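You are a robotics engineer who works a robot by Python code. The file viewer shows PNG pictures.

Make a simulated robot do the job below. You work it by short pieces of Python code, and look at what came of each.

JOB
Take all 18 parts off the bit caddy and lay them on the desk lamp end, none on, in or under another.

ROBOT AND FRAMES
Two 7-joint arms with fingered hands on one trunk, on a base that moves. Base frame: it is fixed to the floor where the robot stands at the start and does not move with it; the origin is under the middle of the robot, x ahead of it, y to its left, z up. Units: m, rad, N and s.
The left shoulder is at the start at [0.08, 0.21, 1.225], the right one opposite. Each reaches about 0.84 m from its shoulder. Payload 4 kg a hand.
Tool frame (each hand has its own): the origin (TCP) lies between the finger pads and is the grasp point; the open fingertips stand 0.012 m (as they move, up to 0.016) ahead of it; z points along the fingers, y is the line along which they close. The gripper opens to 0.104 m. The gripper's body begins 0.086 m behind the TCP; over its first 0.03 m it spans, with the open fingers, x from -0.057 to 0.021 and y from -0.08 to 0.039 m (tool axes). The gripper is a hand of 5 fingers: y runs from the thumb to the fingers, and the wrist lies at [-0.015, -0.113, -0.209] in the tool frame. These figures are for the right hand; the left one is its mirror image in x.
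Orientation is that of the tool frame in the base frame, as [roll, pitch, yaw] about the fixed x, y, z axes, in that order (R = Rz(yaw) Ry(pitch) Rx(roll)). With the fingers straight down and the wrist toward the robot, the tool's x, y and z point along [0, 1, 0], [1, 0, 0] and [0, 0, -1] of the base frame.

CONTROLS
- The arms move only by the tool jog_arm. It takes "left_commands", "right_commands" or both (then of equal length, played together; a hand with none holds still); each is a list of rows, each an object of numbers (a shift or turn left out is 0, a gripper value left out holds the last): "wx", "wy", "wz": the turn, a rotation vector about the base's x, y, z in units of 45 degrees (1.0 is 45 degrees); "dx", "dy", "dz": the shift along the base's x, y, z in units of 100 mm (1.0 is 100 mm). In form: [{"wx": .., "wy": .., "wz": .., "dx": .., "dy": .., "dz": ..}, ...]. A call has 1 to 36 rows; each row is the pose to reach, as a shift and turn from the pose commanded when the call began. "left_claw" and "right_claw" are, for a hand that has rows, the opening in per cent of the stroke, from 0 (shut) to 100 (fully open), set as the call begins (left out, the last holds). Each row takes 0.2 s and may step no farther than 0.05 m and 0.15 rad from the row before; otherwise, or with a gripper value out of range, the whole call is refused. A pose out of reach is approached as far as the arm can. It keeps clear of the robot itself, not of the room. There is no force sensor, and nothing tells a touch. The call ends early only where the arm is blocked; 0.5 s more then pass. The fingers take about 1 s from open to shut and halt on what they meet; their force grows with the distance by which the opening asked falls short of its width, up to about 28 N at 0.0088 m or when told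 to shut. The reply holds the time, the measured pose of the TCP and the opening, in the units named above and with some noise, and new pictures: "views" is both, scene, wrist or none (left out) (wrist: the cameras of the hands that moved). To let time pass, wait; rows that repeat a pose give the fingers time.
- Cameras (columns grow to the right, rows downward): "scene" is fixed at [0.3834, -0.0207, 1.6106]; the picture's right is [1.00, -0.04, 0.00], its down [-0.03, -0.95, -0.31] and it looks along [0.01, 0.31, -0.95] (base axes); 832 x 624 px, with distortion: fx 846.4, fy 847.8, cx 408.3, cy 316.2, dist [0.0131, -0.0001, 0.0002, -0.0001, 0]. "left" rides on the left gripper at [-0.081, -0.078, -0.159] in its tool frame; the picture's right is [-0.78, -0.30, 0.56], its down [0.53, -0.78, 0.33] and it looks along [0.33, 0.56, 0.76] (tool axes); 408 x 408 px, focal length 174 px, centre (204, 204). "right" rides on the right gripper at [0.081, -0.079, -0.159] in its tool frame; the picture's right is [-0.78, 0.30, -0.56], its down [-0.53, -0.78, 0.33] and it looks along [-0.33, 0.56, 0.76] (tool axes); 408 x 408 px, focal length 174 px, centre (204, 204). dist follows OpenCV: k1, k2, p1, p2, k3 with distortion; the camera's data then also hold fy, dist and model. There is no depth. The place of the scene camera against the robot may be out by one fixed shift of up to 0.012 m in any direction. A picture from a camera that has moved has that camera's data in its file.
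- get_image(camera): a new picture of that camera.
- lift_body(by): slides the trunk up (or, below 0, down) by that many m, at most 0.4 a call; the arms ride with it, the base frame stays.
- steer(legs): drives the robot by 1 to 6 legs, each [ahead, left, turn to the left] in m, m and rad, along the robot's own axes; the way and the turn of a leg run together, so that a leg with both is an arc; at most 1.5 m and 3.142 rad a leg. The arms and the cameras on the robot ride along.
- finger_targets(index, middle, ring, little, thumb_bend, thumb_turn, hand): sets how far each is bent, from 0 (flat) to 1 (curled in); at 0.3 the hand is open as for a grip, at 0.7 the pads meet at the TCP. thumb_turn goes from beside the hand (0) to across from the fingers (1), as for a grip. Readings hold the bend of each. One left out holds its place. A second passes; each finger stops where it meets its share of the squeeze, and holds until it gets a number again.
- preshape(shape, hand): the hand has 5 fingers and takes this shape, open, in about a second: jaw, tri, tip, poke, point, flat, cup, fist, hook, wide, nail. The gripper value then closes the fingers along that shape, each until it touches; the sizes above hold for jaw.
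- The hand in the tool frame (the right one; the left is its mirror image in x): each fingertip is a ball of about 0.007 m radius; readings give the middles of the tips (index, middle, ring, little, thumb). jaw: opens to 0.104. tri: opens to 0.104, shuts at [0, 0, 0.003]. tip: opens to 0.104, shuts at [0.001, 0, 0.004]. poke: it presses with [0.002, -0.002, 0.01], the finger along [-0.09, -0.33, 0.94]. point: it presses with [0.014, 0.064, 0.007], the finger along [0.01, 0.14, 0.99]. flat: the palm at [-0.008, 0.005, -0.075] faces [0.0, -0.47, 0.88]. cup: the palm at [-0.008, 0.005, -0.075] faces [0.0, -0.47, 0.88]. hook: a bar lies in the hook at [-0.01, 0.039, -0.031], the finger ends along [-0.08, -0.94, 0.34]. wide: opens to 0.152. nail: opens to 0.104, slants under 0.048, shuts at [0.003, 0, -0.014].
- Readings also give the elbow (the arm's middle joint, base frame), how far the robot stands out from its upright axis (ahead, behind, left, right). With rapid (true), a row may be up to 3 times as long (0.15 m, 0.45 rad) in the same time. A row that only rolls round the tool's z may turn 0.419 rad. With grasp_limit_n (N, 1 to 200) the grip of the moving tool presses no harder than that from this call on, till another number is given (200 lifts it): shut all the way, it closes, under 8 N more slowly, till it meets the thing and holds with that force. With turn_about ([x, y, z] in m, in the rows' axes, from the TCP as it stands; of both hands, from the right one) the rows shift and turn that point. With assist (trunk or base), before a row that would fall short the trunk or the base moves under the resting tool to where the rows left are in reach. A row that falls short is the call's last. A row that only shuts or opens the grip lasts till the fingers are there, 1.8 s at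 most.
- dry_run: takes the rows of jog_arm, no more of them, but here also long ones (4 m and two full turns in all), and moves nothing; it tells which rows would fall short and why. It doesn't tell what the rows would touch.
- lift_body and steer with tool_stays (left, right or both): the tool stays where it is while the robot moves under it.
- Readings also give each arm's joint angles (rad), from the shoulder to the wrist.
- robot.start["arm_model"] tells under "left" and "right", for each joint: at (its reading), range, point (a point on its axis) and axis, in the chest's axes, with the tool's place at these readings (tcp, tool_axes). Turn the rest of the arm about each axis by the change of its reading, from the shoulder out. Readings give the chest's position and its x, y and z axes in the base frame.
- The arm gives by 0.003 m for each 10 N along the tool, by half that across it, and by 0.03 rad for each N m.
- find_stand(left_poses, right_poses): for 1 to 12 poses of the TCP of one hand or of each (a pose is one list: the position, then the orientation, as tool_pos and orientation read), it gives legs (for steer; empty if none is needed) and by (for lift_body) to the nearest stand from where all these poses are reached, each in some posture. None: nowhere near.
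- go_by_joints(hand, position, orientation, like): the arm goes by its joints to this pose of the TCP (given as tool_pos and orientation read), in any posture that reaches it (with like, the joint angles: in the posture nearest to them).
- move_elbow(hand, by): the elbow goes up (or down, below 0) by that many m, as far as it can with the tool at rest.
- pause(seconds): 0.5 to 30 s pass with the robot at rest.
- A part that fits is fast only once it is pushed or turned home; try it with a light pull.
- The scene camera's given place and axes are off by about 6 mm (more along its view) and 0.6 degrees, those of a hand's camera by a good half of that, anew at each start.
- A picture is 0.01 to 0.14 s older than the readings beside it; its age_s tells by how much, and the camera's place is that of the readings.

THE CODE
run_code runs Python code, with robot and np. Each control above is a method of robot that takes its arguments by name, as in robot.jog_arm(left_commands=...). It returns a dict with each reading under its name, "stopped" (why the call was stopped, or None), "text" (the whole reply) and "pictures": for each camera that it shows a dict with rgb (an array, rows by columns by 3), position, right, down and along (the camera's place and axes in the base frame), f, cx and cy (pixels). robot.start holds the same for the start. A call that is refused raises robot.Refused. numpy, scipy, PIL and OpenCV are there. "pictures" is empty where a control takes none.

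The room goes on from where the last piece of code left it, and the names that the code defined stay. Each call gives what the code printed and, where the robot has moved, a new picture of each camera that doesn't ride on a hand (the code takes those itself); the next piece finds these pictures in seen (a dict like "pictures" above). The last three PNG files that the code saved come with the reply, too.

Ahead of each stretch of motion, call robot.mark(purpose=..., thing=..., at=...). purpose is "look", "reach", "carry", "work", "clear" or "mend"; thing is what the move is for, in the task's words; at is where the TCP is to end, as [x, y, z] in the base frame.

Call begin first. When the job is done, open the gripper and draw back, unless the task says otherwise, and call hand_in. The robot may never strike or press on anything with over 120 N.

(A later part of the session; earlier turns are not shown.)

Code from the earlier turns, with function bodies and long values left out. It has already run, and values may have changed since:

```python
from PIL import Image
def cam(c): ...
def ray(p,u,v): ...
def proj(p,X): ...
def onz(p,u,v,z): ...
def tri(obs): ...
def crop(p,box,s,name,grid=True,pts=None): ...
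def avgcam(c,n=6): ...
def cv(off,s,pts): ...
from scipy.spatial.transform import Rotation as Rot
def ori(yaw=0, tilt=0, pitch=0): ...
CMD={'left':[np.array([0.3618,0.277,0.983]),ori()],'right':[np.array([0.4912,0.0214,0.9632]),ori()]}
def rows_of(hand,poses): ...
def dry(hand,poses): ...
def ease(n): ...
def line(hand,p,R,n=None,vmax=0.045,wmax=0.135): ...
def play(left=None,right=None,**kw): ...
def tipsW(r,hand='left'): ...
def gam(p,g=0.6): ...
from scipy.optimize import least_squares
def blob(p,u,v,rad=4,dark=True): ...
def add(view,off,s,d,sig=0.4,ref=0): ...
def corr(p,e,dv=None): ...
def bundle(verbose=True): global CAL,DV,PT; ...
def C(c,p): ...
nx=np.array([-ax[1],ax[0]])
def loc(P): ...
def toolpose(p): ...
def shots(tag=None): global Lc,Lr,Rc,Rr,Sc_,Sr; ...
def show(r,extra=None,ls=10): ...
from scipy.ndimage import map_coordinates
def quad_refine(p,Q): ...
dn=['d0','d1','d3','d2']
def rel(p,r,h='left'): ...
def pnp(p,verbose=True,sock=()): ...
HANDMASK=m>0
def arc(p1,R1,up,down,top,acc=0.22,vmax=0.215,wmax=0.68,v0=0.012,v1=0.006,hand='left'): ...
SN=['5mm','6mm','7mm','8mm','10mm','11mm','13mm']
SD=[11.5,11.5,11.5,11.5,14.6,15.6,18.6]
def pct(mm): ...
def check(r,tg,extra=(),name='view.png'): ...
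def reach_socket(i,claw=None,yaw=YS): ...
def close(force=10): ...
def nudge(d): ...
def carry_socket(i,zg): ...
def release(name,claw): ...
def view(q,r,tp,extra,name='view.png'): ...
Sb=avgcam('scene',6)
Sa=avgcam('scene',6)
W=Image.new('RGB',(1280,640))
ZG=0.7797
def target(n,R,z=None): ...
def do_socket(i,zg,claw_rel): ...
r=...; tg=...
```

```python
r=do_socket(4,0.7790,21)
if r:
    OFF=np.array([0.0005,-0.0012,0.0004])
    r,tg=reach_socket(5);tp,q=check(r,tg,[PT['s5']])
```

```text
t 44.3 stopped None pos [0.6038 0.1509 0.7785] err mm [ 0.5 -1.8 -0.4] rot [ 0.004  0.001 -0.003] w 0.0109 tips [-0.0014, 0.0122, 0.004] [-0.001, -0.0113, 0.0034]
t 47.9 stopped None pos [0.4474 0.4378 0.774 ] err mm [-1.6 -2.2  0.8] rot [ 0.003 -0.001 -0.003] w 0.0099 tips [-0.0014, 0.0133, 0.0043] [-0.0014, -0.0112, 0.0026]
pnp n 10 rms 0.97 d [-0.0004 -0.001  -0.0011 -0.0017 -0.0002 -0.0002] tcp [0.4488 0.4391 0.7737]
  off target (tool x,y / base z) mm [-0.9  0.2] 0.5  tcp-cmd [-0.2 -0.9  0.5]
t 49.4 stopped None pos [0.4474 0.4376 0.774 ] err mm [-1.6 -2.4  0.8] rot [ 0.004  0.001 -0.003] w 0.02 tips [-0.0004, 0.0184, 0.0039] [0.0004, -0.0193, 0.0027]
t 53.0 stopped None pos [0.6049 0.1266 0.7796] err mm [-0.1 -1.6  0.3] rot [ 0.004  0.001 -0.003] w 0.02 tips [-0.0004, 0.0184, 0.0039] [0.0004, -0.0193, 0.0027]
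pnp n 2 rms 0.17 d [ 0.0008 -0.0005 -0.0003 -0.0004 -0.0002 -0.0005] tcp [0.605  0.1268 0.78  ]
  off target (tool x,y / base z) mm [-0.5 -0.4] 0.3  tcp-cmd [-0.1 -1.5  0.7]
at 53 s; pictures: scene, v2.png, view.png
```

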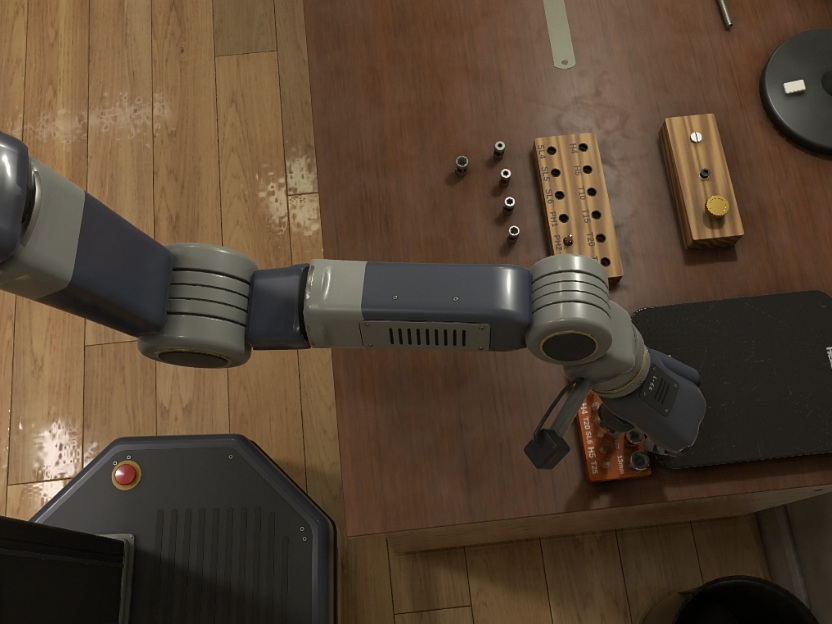

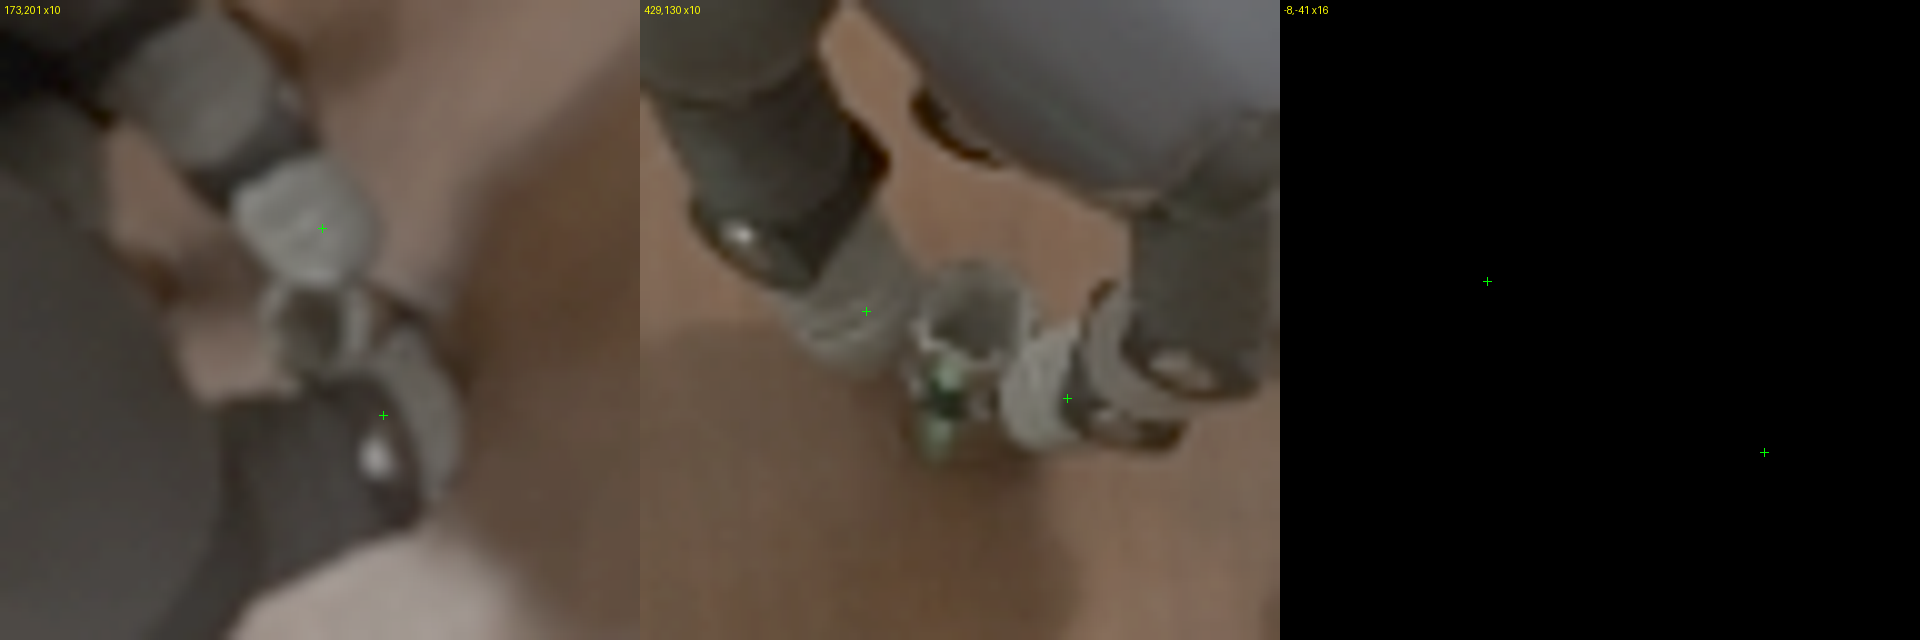

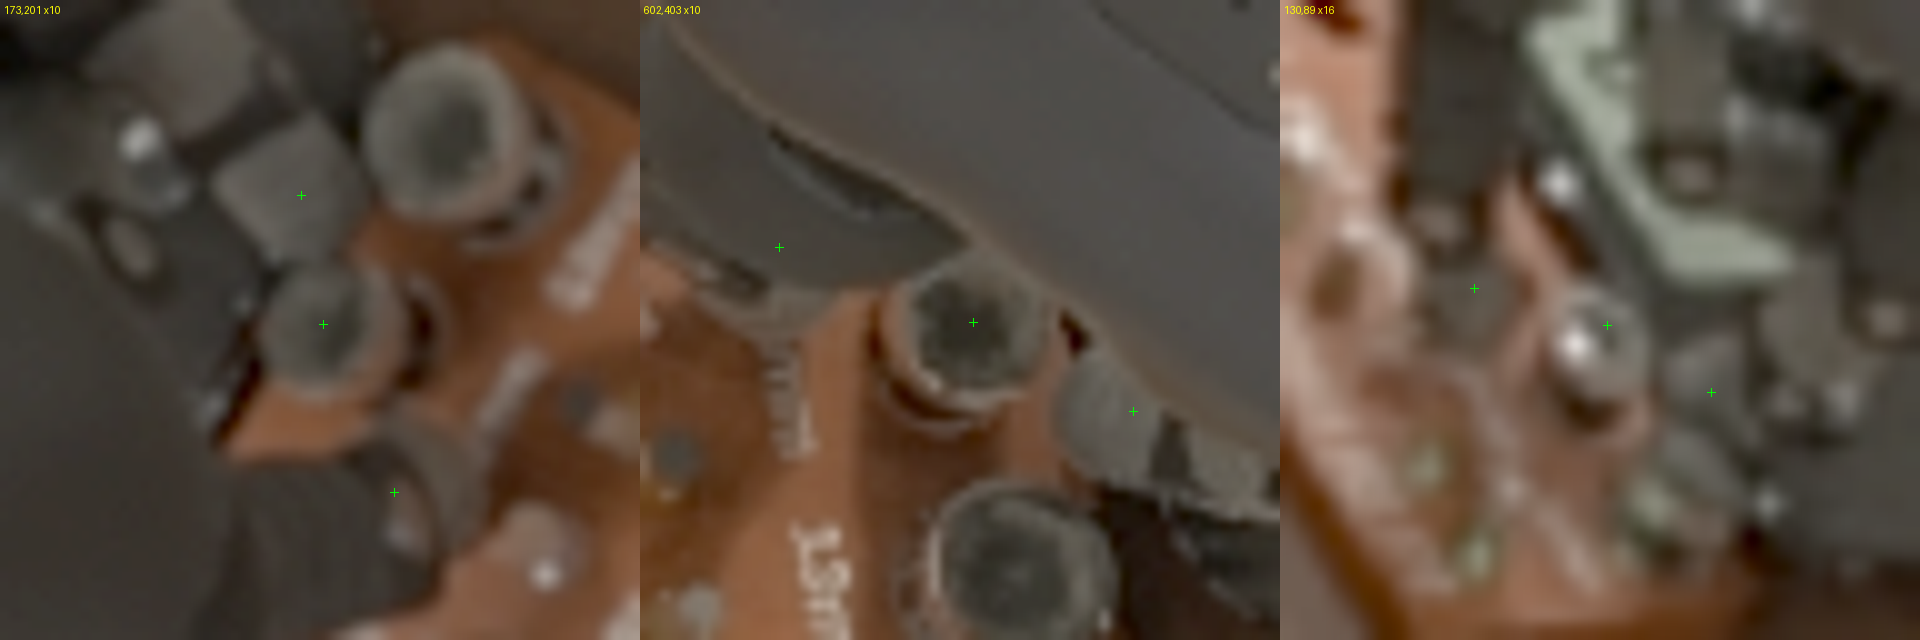

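```python
r=do_socket(5,0.7797,24)
if r:
    r,tg=reach_socket(6);tp,q=check(r,tg,[PT['s6']])
```

```text
t 54.3 stopped None pos [0.605  0.1264 0.7794] err mm [-0.  -1.8  0.1] rot [ 0.003 -0.001 -0.003] w 0.0088 tips [-0.0004, 0.0116, 0.0036] [0.0013, -0.012, 0.0025]
t 57.6 stopped None pos [0.4505 0.4012 0.7735] err mm [-1.5 -1.8 -0.4] rot [ 0.003 -0.001 -0.003] w 0.0088 tips [-0.0004, 0.0116, 0.0036] [-0.0004, -0.013, 0.0025]
pnp n 7 rms 0.88 d [ 0.0003  0.0001  0.0001 -0.0004 -0.0003 -0.0002] tcp [0.4514 0.402  0.7745]
  off target (tool x,y / base z) mm [-1.2 -0.1] 0.6  tcp-cmd [-0.6 -1.   0.6]
t 59.1 stopped None pos [0.449  0.4016 0.7739] err mm [-3.  -1.4  0. ] rot [ 0.004  0.001 -0.003] w 0.0227 tips [0.0011, 0.0201, 0.0046] [-0.0009, -0.0197, 0.0029]
t 62.9 stopped None pos [0.6042 0.1006 0.7791] err mm [-2.6 -2.9 -0.2] rot [ 0.004  0.001 -0.003] w 0.0227 tips [0.0008, 0.021, 0.005] [-0.0009, -0.0197, 0.0029]
pnp n 1 rms 0.12 d [ 0.0005 -0.0003 -0.0001 -0.0002 -0.0002 -0.0004] tcp [0.6052 0.103  0.7795]
  off target (tool x,y / base z) mm [-0.3 -2.1] -0.2  tcp-cmd [-1.6 -0.5  0.2]
at 63 s; pictures: scene, v2.png, view.png
```

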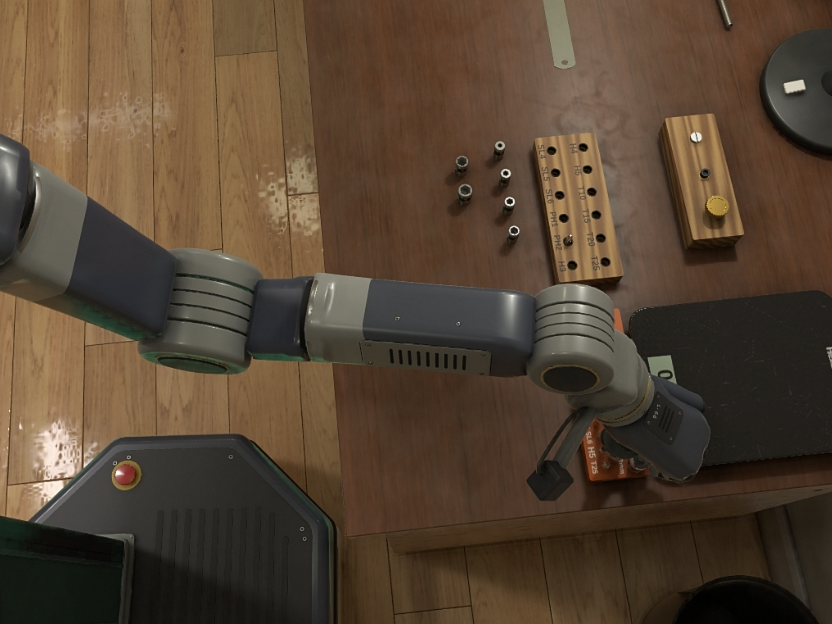

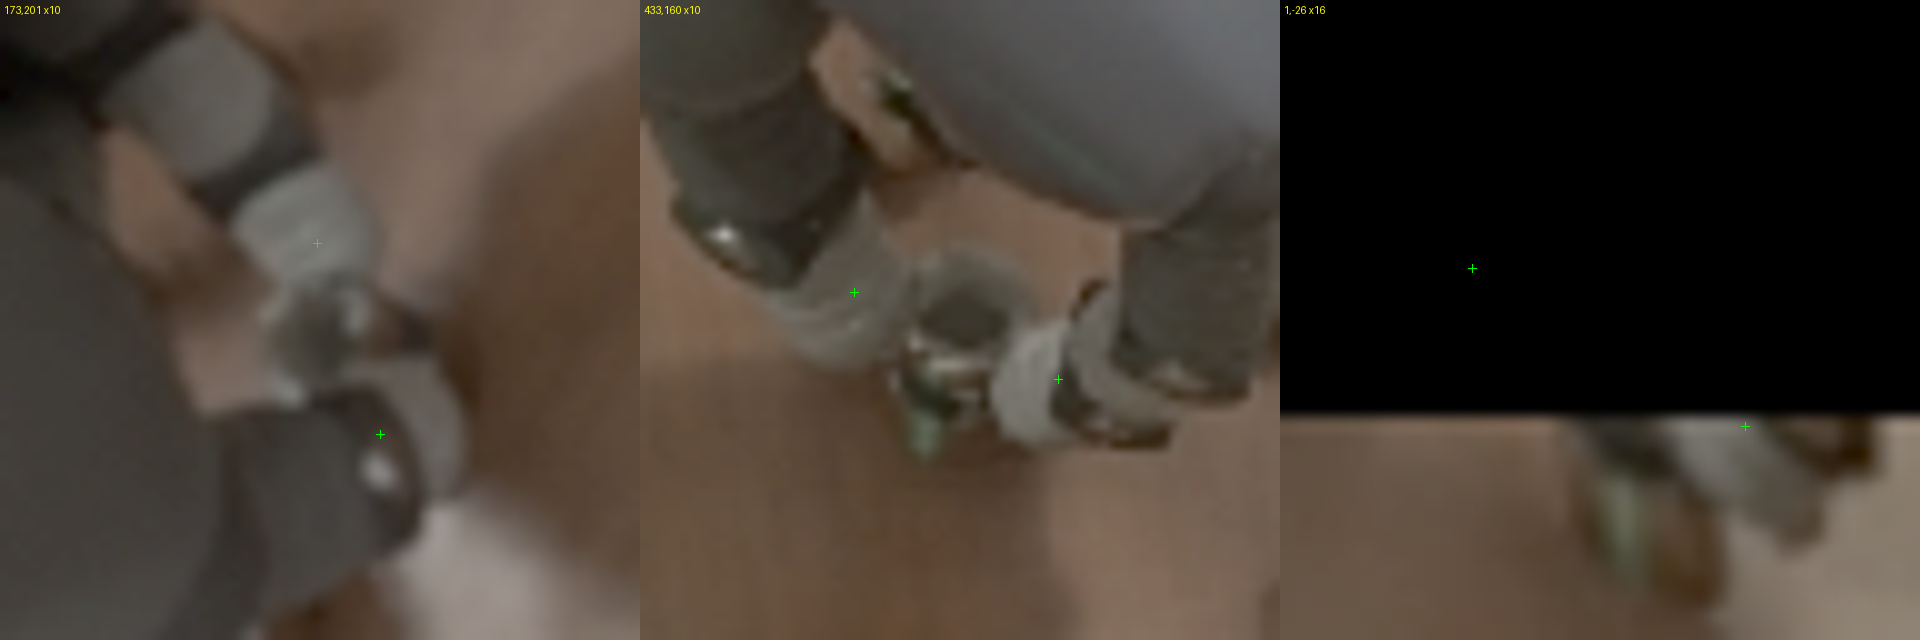

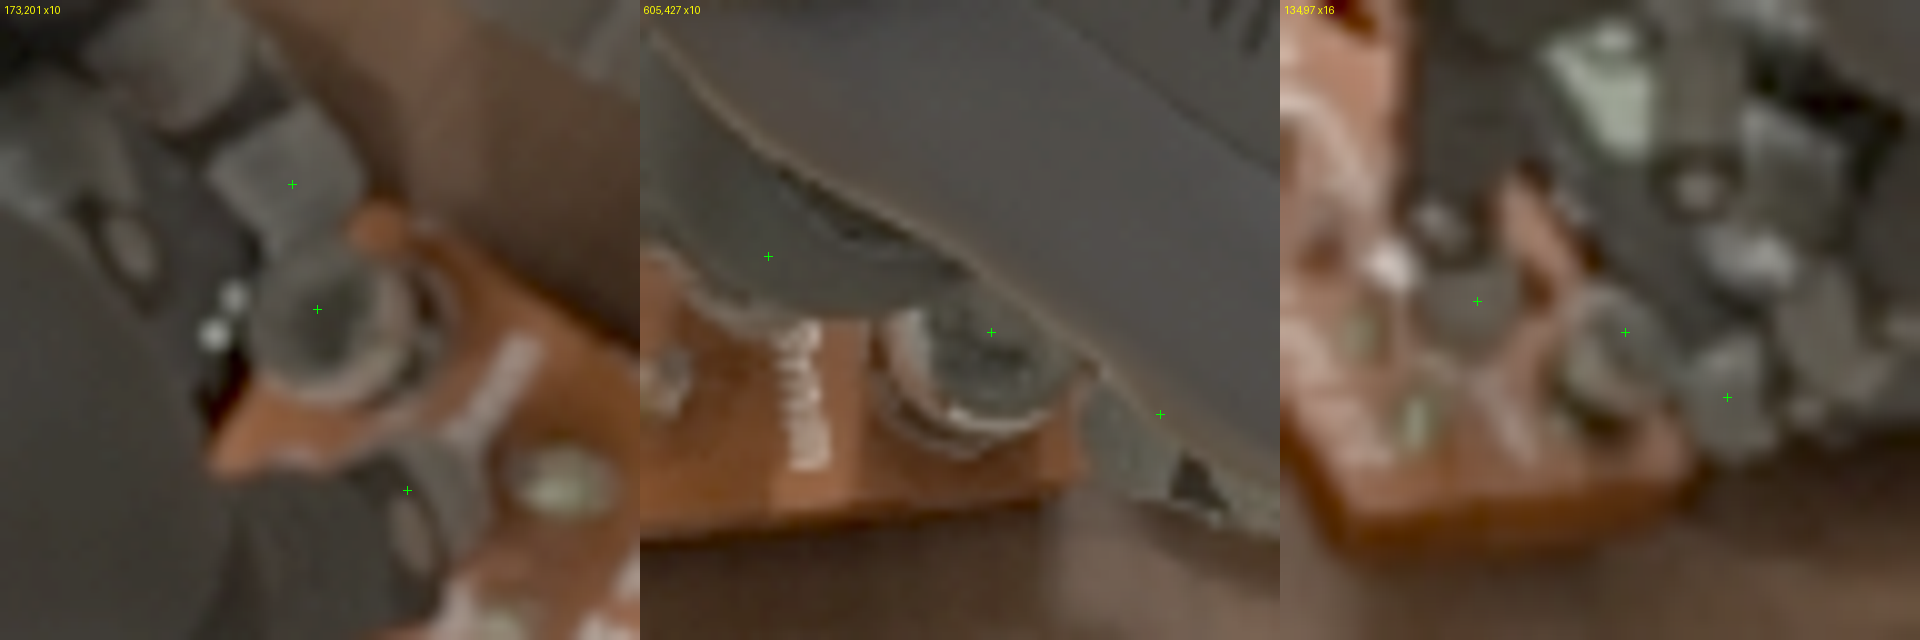

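```python
r=do_socket(6,0.7795,24)
Sx=avgcam('scene',10)
crop(gam(Sx),(540,290,680,500),6,'s.png',pts=proj(C('scene',Sx),[PT[n] for n in PT if n[0] in 'tc']+[[*PT['s%d'%i][:2],0.7649] for i in range(7)]))
```

```text
t 64.2 stopped None pos [0.6043 0.1004 0.7791] err mm [-2.5 -3.1 -0.2] rot [ 0.004  0.001 -0.003] w 0.0118 tips [-0.0008, 0.013, 0.004] [0.0001, -0.0152, 0.0024]
t 67.7 stopped None pos [0.455  0.3626 0.7753] err mm [ 0.  -2.4  1.6] rot [ 0.003 -0.001 -0.003] w 0.0107 tips [-0.0005, 0.0134, 0.005] [-0.001, -0.0153, 0.0038]
pnp n 6 rms 1.15 d [ 0.0005 -0.0014  0.0004 -0.0007 -0.0007 -0.0015] tcp [0.4552 0.3638 0.7747]
  off target (tool x,y / base z) mm [-1.   0.7] 1.0  tcp-cmd [ 0.2 -1.2  1. ]
t 69.2 stopped None pos [0.4551 0.3628 0.7751] err mm [ 0.1 -2.2  1.4] rot [ 0.004  0.001 -0.003] w 0.0251 tips [0.0006, 0.0202, 0.004] [0.0001, -0.0209, 0.0025]
at 69 s; pictures: scene, v2.png, s.png
```

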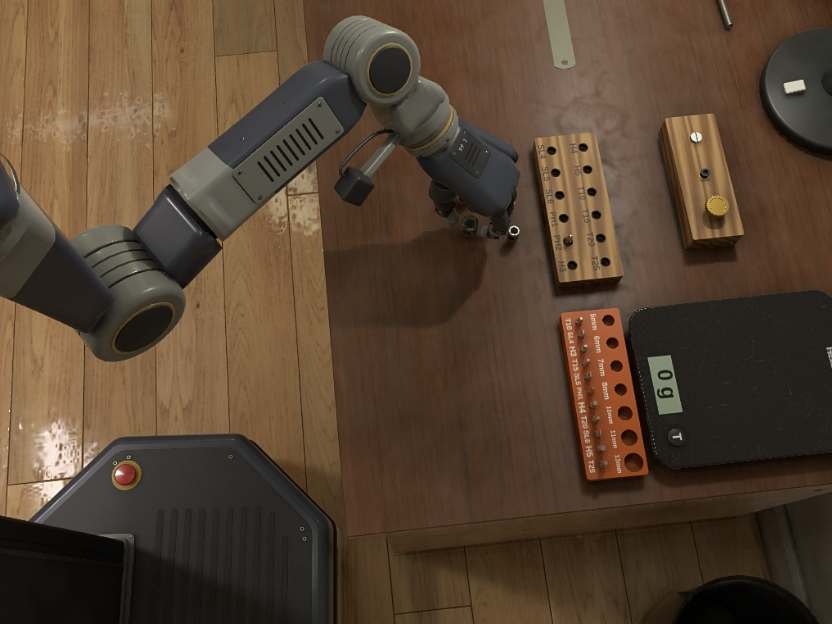

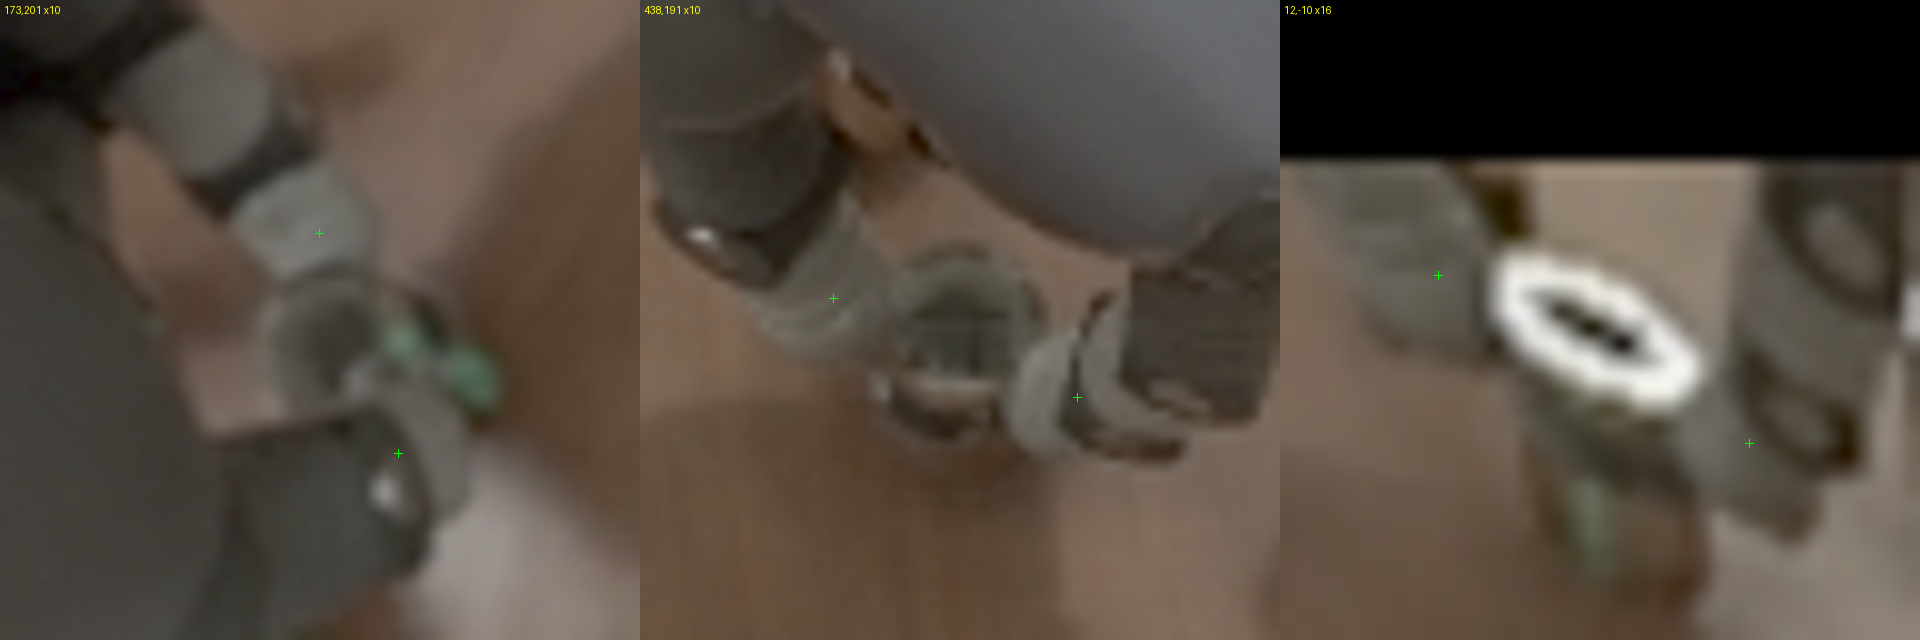

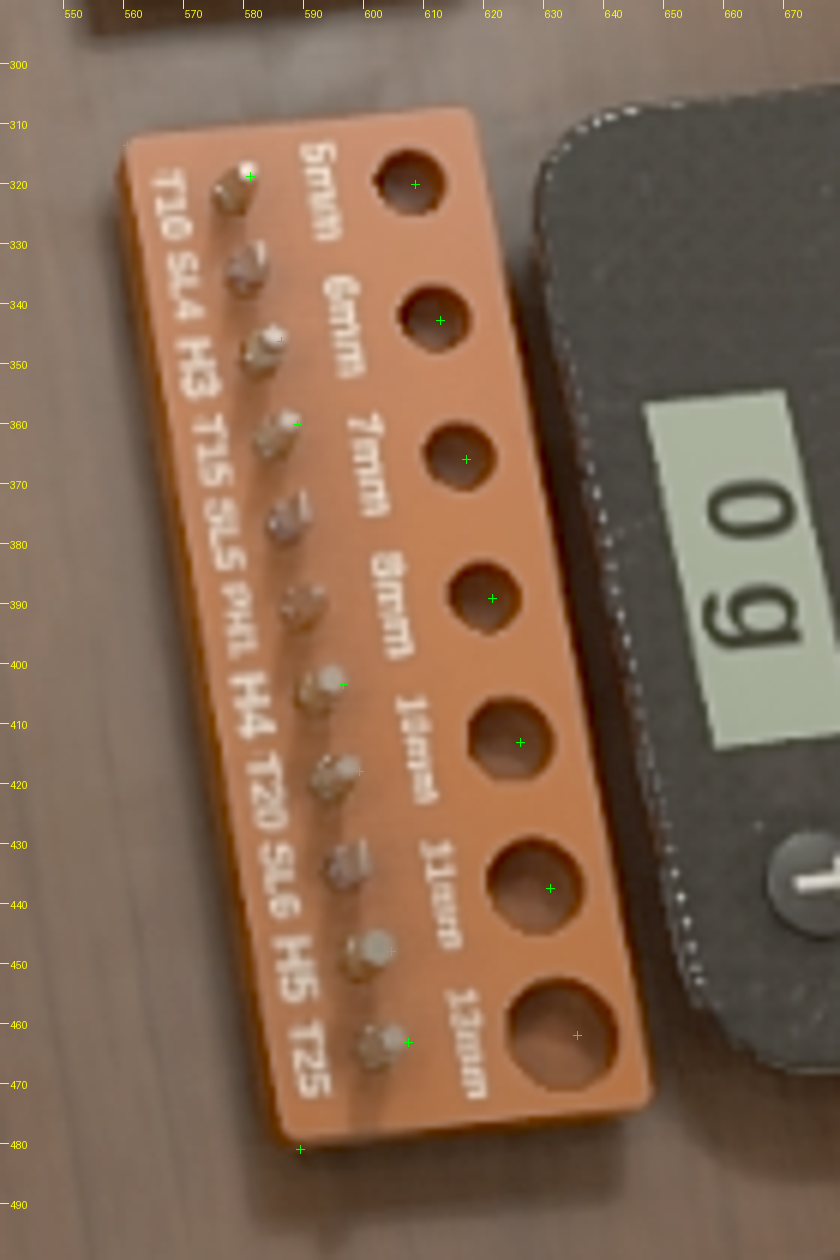

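```python
ZC=0.7649
def circ_edges(p,q,c,rad,span=2.5,mask=None,ch=0,minstep=12):
    g=p['rgb'][:,:,ch].astype(float);th=np.linspace(0,2*np.pi,24,endpoint=False)
    P=np.c_[c[0]+rad*np.cos(th),c[1]+rad*np.sin(th),np.full(24,c[2])]
    U=proj(q,P);Tn=np.roll(U,-1,0)-np.roll(U,1,0);N=np.c_[Tn[:,1],-Tn[:,0]];N/=np.linalg.norm(N,axis=1)[:,None]
    if np.mean(np.sum(N*(U-U.mean(0)),1))<0:N=-N
    out=[];ss=np.arange(-span,span+.01,0.1)
    for t,Pw,u,n in zip(th,P,U,N):
        if not(4<u[0]<g.shape[1]-4 and 4<u[1]<g.shape[0]-4):continue
        if mask is not None and mask[int(u[1]),int(u[0])]:continue
        S=u+ss[:,None]*n;val=map_coordinates(g,[S[:,1],S[:,0]],order=3,prefilter=False);gr=np.gradient(val)
        k=gr.argmax()
        if k<3 or k>len(ss)-4 or val[-1]-val.min()<minstep:continue
        w=np.clip(gr-0.6*gr.max(),0,None);out.append((t,Pw,u+n*(w@ss)/w.sum(),n))
    return out
PR=np.array(SD)/2000+0.0004
CAD=np.array([*PT['s0'][:2]-[0.0008,0],np.arctan2(nx[1],nx[0])-0.012])
def cadpt(a,b,z,cad=None):
    x,y,t=CAD if cad is None else cad
    return np.array([x+a*np.cos(t)+b*np.sin(t),y+a*np.sin(t)-b*np.cos(t),z])
PITCH=0.025
def fit_caddy(S=None,free=False):
    global CAD,PR,PITCH
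    S=avgcam('scene',4) if S is None else S;q=C('scene',S)
    for it in range(3):
        ob=[(i,t,u,n) for i in range(7) for t,Pw,u,n in circ_edges(S,q,cadpt(0,i*PITCH,ZC),PR[i],minstep=25)]
        I=np.array([o[0] for o in ob]);th=np.array([o[1] for o in ob]);U=np.array([o[2] for o in ob]);N=np.array([o[3] for o in ob])
        def res(x):
            pr,pt=(x[3:10],x[10]) if free else (PR,PITCH)
            c=np.array([cadpt(0,i*pt,ZC,x[:3]) for i in range(7)])[I];P=c+np.c_[np.cos(th),np.sin(th),0*th]*pr[I][:,None]
            return np.r_[np.sum((proj(q,P)-U)*N,1)/0.2,(x[:3]-CAD)/[0.003,0.003,0.02]]
        s=least_squares(res,np.r_[CAD,PR,PITCH] if free else CAD,x_scale=1e-3,loss='cauchy');CAD=s.x[:3]
        if free:PR=s.x[3:10];PITCH=s.x[10]
    print('caddy',CAD,'n',len(ob),'med',np.median(np.abs(s.fun)).round(2))
fit_caddy(Sx,True);print(PR,PITCH)
q=C('scene',Sx)
def cadloc(P):
    d=P[:2]-CAD[:2];t=CAD[2];return np.round([1000*(d[0]*np.cos(t)+d[1]*np.sin(t)),1000*(d[0]*np.sin(t)-d[1]*np.cos(t))],2)
for k,xy in [(0,(248,171)),(2,(274,337)),(3,(289,420)),(6,(332,678)),(7,(347,767)),(9,(377,945)),(10,(393,1038))]:
    print(k,cadloc(onz(q,*cv((540,290),6,[xy])[0],0.7797)))
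BN=['T10','SL4','H3','T15','SL5','PH1','H4','T20','SL6','H5','T25']
BS=[(x+0.075*(0.305-y),y) for y in (0.305,0.265,0.225,0.185) for x in (0.428,0.460,0.492)]
BS=BS[:9]+BS[10:]
YB=3.6
seq=[]
for k in (0,2,6,10):
    seq+=[(cadpt(-0.0318,0.015*k,0.777),ori(YB,25)),([*BS[k],0.762],ori(YB,-45))]
print(dry('left',seq[:4]));print(dry('left',seq[4:]))
```

```text
caddy [0.5953 0.2519 0.063 ] n 168 med 0.3
[0.0062 0.0062 0.0062 0.0062 0.0075 0.0082 0.0095] 0.024964098272133993
0 [-31.66  -0.3 ]
2 [-31.93  29.71]
3 [-31.73  44.5 ]
6 [-31.73  89.41]
7 [-31.7  104.56]
9 [-31.65 134.35]
10 [-31.58 149.65]
every row is in reach
left fingertips at the last pose, as now bent (base frame): [[0.511, 0.307, 0.76], [0.489, 0.274, 0.803], [0.486, 0.281, 0.82], [0.484, 0.284, 0.834], [0.47, 0.304, 0.761]]
every row is in reach
left fingertips at the last pose, as now bent (base frame): [[0.52, 0.187, 0.76], [0.498, 0.154, 0.803], [0.495, 0.161, 0.82], [0.493, 0.164, 0.834], [0.479, 0.184, 0.761]]
at 69 s; pictures: scene
```

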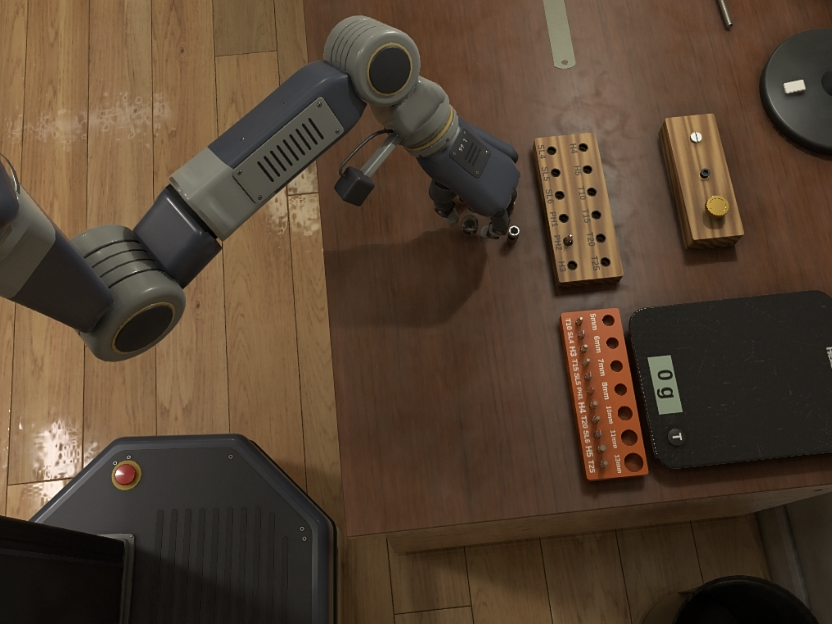

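```python
def bitpos(k,z): return cadpt(-0.0317,-0.00035+0.01498*k,z)
def pnp(p,verbose=True):
    q=C('left',p);d=np.zeros(6)
    for it in range(3):
        q2=corr(p,CAL['left'],d);ob=[]
        for n in [n for n in PT if n[0]=='h']:
            if (PT[n]-q2['position'])@q2['along']<0.05:continue
            u,v=proj(q2,PT[n])
            if 8<v<400 and 8<u<400 and not HANDMASK[int(v),int(u)]:
                u2,v2=blob(p,u,v,5)
                if np.hypot(u2-u,v2-v)<3.5: ob.append((PT[n],u2,v2,0.3))
        Q=proj(q2,[PT[n] for n in dn])
        if all(5<u<403 and 5<v<403 and not HANDMASK[int(v),int(u)] for u,v in Q):
            Q2=quad_refine(p,quad_refine(p,Q));ob+=[(PT[n],*a,0.25) for n,a in zip(dn,Q2)]
        ed=[e for i in range(7) for e in circ_edges(p,q2,cadpt(0,i*PITCH,ZC),PR[i],span=3 if it==0 else 2.2,mask=HANDMASK,minstep=10)]
        def res(d):
            qq=corr(p,CAL['left'],d);out=[d[:3]/0.002,d[3:]/0.003]
            if ob: out.append(((np.atleast_2d(proj(qq,[o[0] for o in ob]))-np.array([o[1:3] for o in ob]))/np.array([o[3] for o in ob])[:,None]).ravel())
            if ed: out.append(np.sum((np.atleast_2d(proj(qq,[e[1] for e in ed]))-np.array([e[2] for e in ed]))*np.array([e[3] for e in ed]),1)/0.6)
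            return np.concatenate(out)
        s=least_squares(res,d,x_scale=1e-3,loss='soft_l1',f_scale=1.5);d=s.x
    q2=corr(p,CAL['left'],d);c=q['position']
    tp=c+d[:3]+Rot.from_rotvec(d[3:]).apply(toolpose(p)[0]-c)
    if verbose:print('pnp n',len(ob),len(ed),'rms',np.sqrt(np.mean(s.fun**2)).round(2),'d',d,'tcp',tp)
    return tp,q2
RP=ori(YB,25);RL=ori(YB,-45);TIPC=np.array([-0.0002,0,0.0035]);ZB=0.7730
def bit_tcp(k): return bitpos(k,ZB)-RP.apply(TIPC)
OFF=np.array([0.0,-0.001,0.0006])
tg=bit_tcp(0)
robot.mark(purpose='reach',thing='T10 bit on the bit caddy',at=tg.round(4).tolist())
r=play(left=arc(tg-OFF+[0,0,0.02],RP,0.022,0.004,0.825))
tp,q=check(r,tg+[0,0,0.02],[bitpos(0,0.7797),bitpos(1,0.7797),bitpos(2,0.7797)])
Lr=avgcam('left',4)
crop(gam(q),(100,120,400,340),5,'l.png',pts=proj(q,[PT[n] for n in PT if n[0] in 'hd']+[cadpt(0,i*PITCH,ZC) for i in range(7)]+[bitpos(k,0.7797) for k in range(11)]))
print(r['left_joint angles'],r['left_elbow'])
```

```text
t 71.8 stopped None pos [0.5635 0.2517 0.7959] err mm [-0.  -1.3  0.4] rot [-0.001  0.     0.003] w 0.0251 tips [0.0006, 0.0202, 0.004] [0.0001, -0.0209, 0.0025]
pnp n 4 144 rms 0.67 d [ 0.001  -0.0006  0.0013 -0.0013  0.0002  0.0023] tcp [0.5623 0.2516 0.7967]
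  off target (tool x,y / base z) mm [-0.5 -1.2] 0.6  tcp-cmd [-1.2 -1.3  1.2]
[0.253, 0.363, 0.15, 1.288, 0.546, -1.155, -0.293] [0.1648, 0.2283, 0.9366]
at 72 s; pictures: scene, view.png, l.png
```

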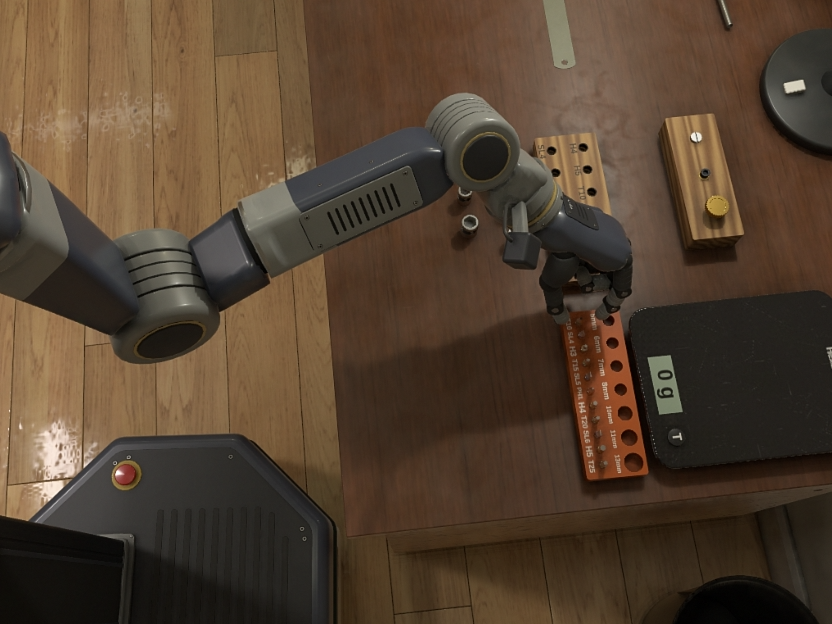

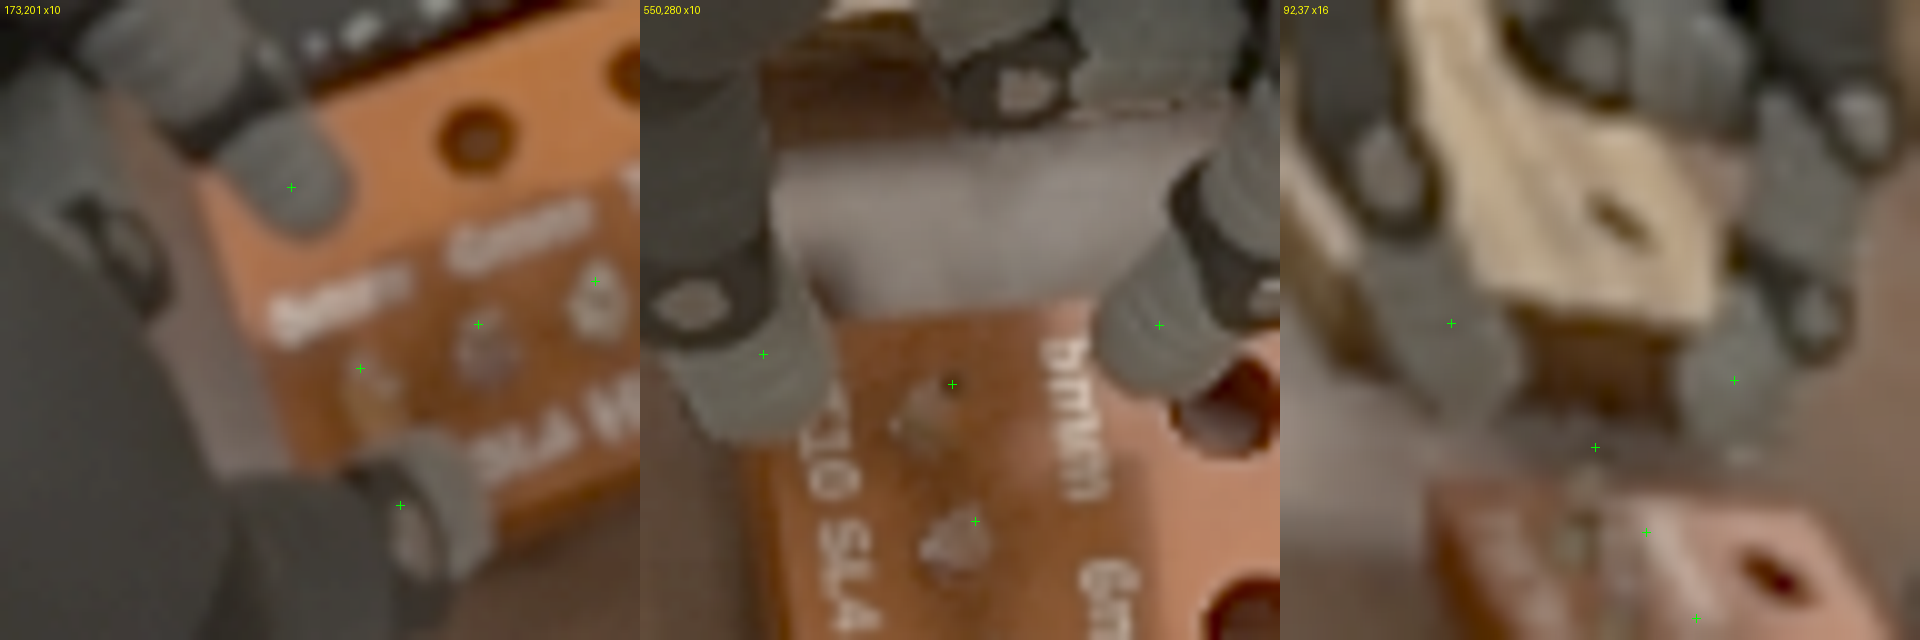

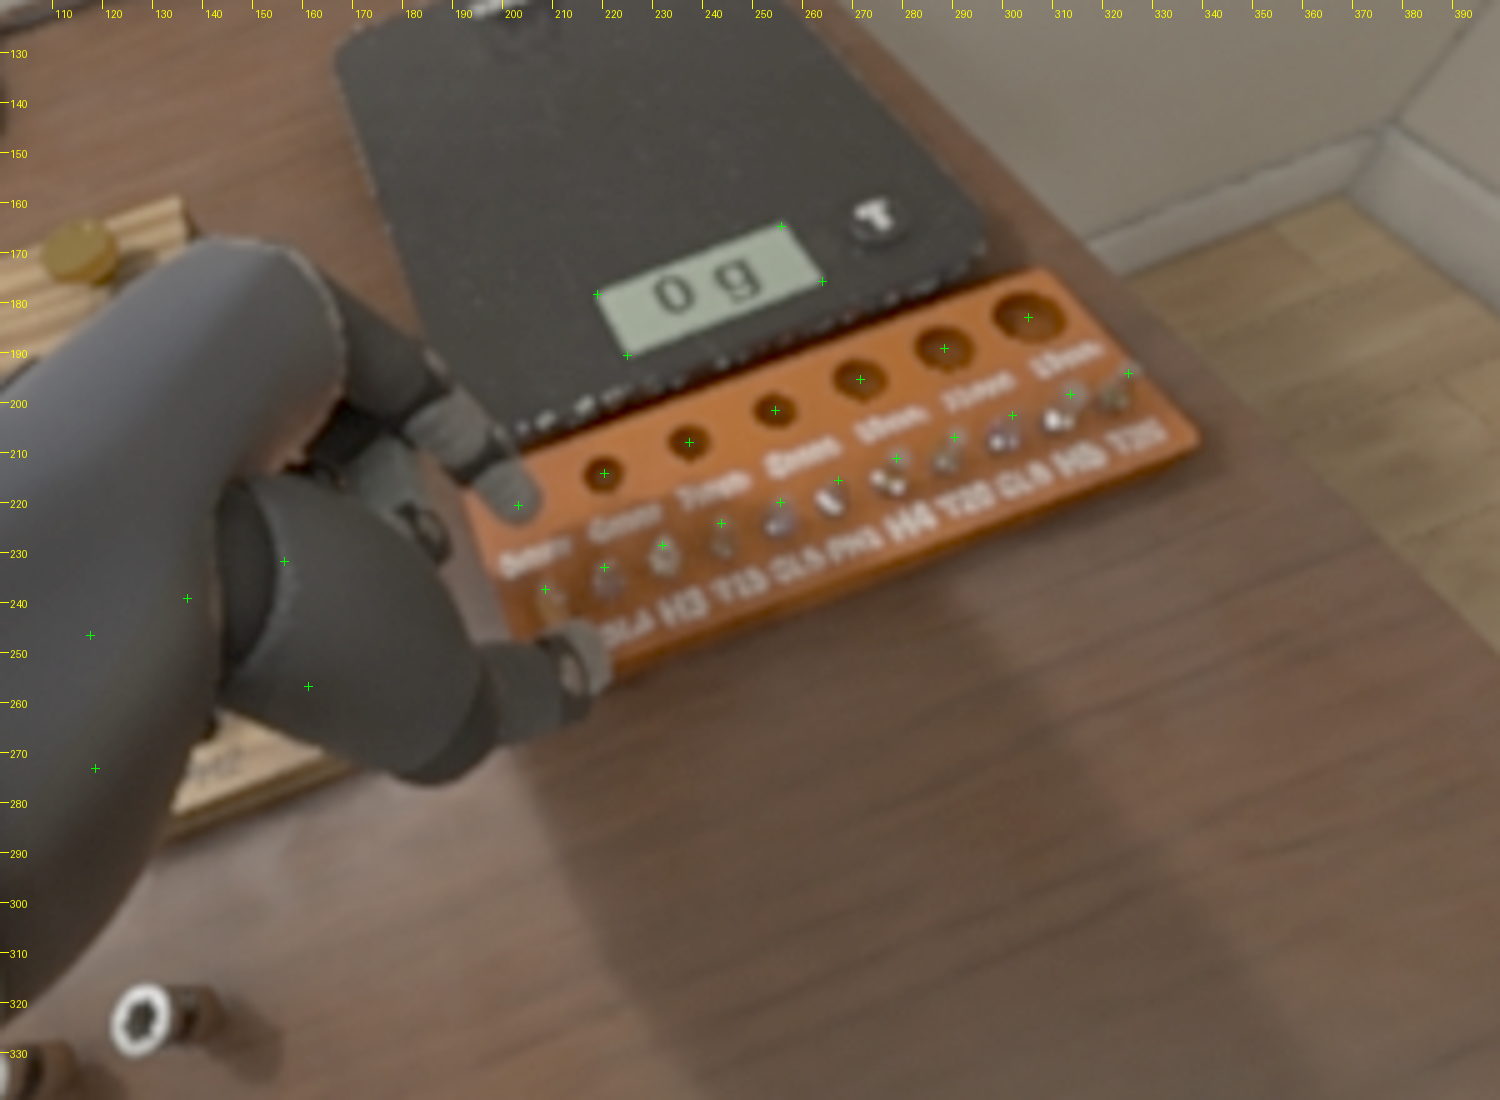

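```python
OFF=np.array([-0.0009,-0.0013,0.0011])
r=play(left=line('left',tg-OFF,RP,n=4),left_claw=13)
tp,q=check(r,tg,[bitpos(0,0.7797),bitpos(0,ZB),bitpos(1,0.7797)])
```

```text
t 72.9 stopped None pos [0.5637 0.2531 0.7761] err mm [-0.7 -0.2  1.1] rot [-0.001  0.     0.003] w 0.016 tips [-0.0008, 0.014, 0.0044] [0.0004, -0.0137, 0.0033]
pnp n 4 144 rms 0.68 d [ 0.0013 -0.001   0.0014 -0.001   0.0004  0.0015] tcp [0.5634 0.2525 0.7768]
  off target (tool x,y / base z) mm [ 0.2 -0.1] 0.7  tcp-cmd [-1.1 -0.8  1.8]
at 73 s; pictures: scene, view.png
```

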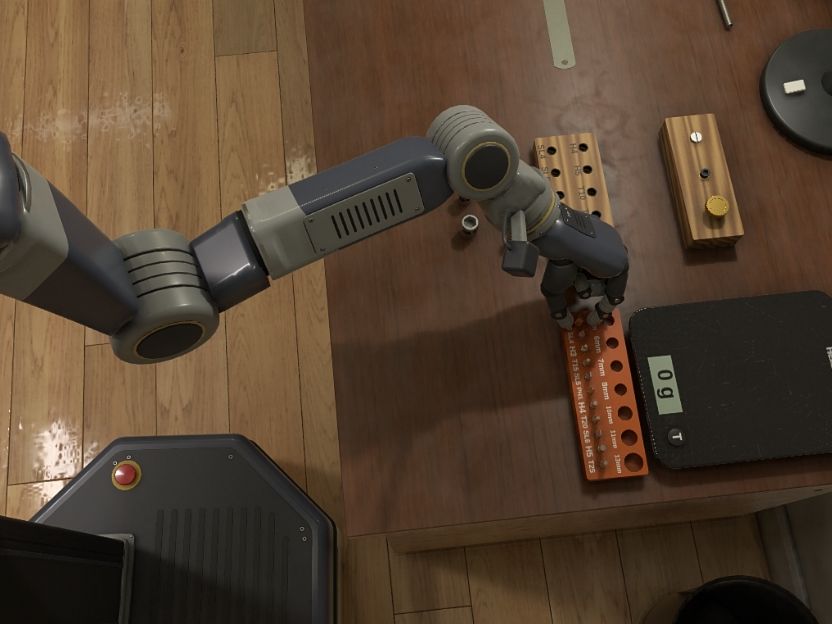

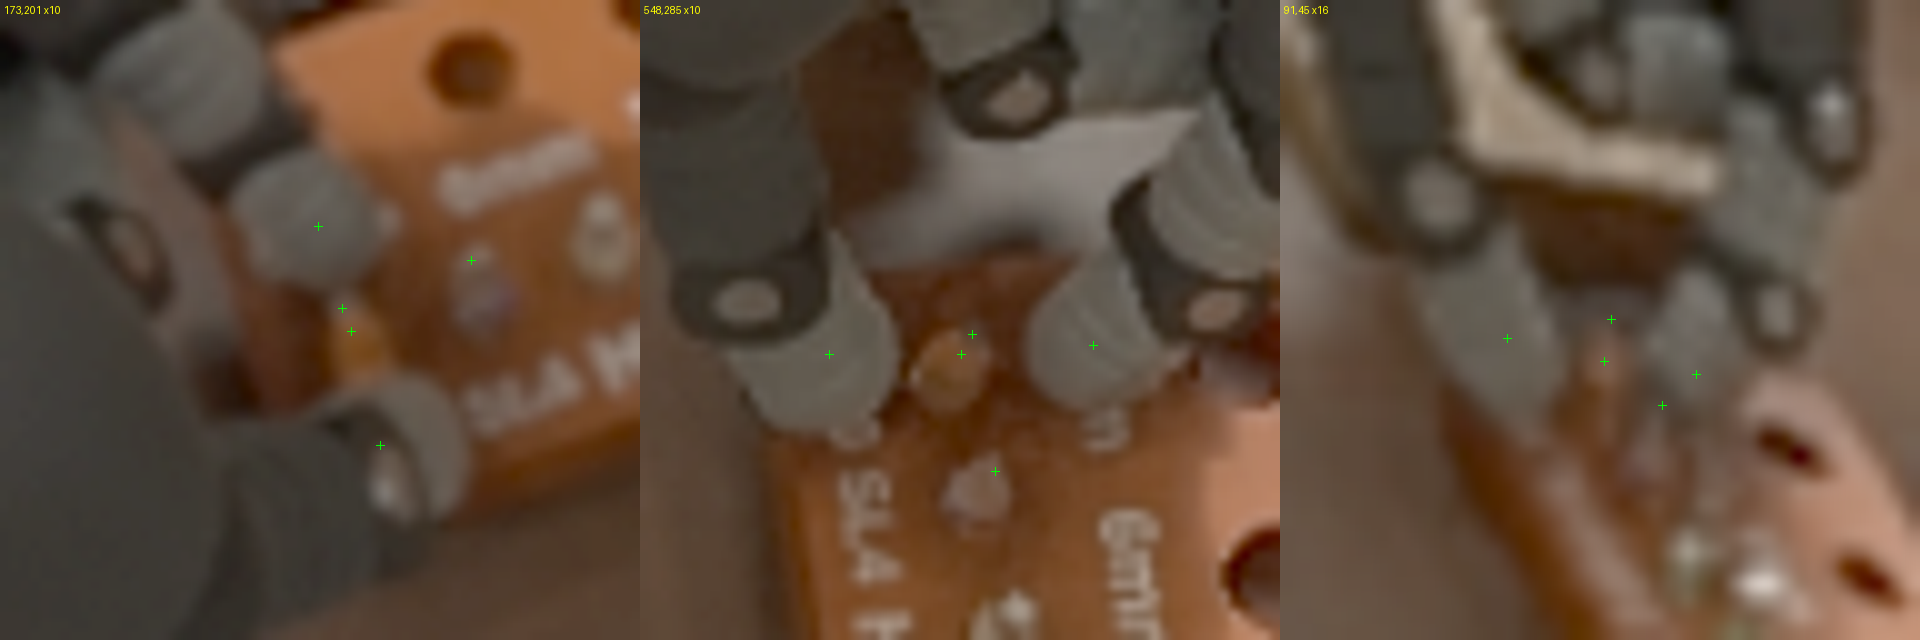

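```python
r=close(8)
tp,q=check(r,tg,[bitpos(0,0.7797),bitpos(0,ZB)],'v1.png');zg=tp[2]
robot.mark(purpose='carry',thing='T10 bit',at=[*BS[0],0.762])
p0=CMD['left'][0].copy()
r=play(left=[(p0+[0,0,z],RP) for z in (0.004,0.010,0.018,0.026)])
tp,q=check(r,tg+[0,0,0.026],[bitpos(0,0.7797+0.026),bitpos(0,0.7547+0.026)],'v2.png')
```

```text
t 74.4 stopped None pos [0.5641 0.2516 0.7771] err mm [-0.3 -1.7  2.1] rot [-0.001  0.     0.003] w 0.0039 tips [-0.0011, 0.0072, 0.0044] [0.0005, -0.0082, 0.0022]
pnp n 4 144 rms 0.67 d [ 0.0013 -0.0011  0.0015 -0.0007  0.0003  0.0019] tcp [0.5635 0.2524 0.7775]
  off target (tool x,y / base z) mm [-0.2 -0. ] 1.4  tcp-cmd [-0.9 -0.8  2.5]
t 75.7 stopped None pos [0.5642 0.2508 0.8008] err mm [-0.2 -2.5 -0.2] rot [ 0.001 -0.     0.003] w 0.0 tips [-0.0024, 0.0045, 0.0034] [0.0008, -0.0053, 0.0025]
pnp n 4 45 rms 1.61 d [ 0.0019 -0.0025 -0.0002 -0.0012  0.0006  0.0038] tcp [0.5638 0.2505 0.8002]
  off target (tool x,y / base z) mm [-0.6  0.1] -1.9  tcp-cmd [-0.7 -2.8 -0.8]
at 76 s; pictures: scene, v1.png, v2.png
```

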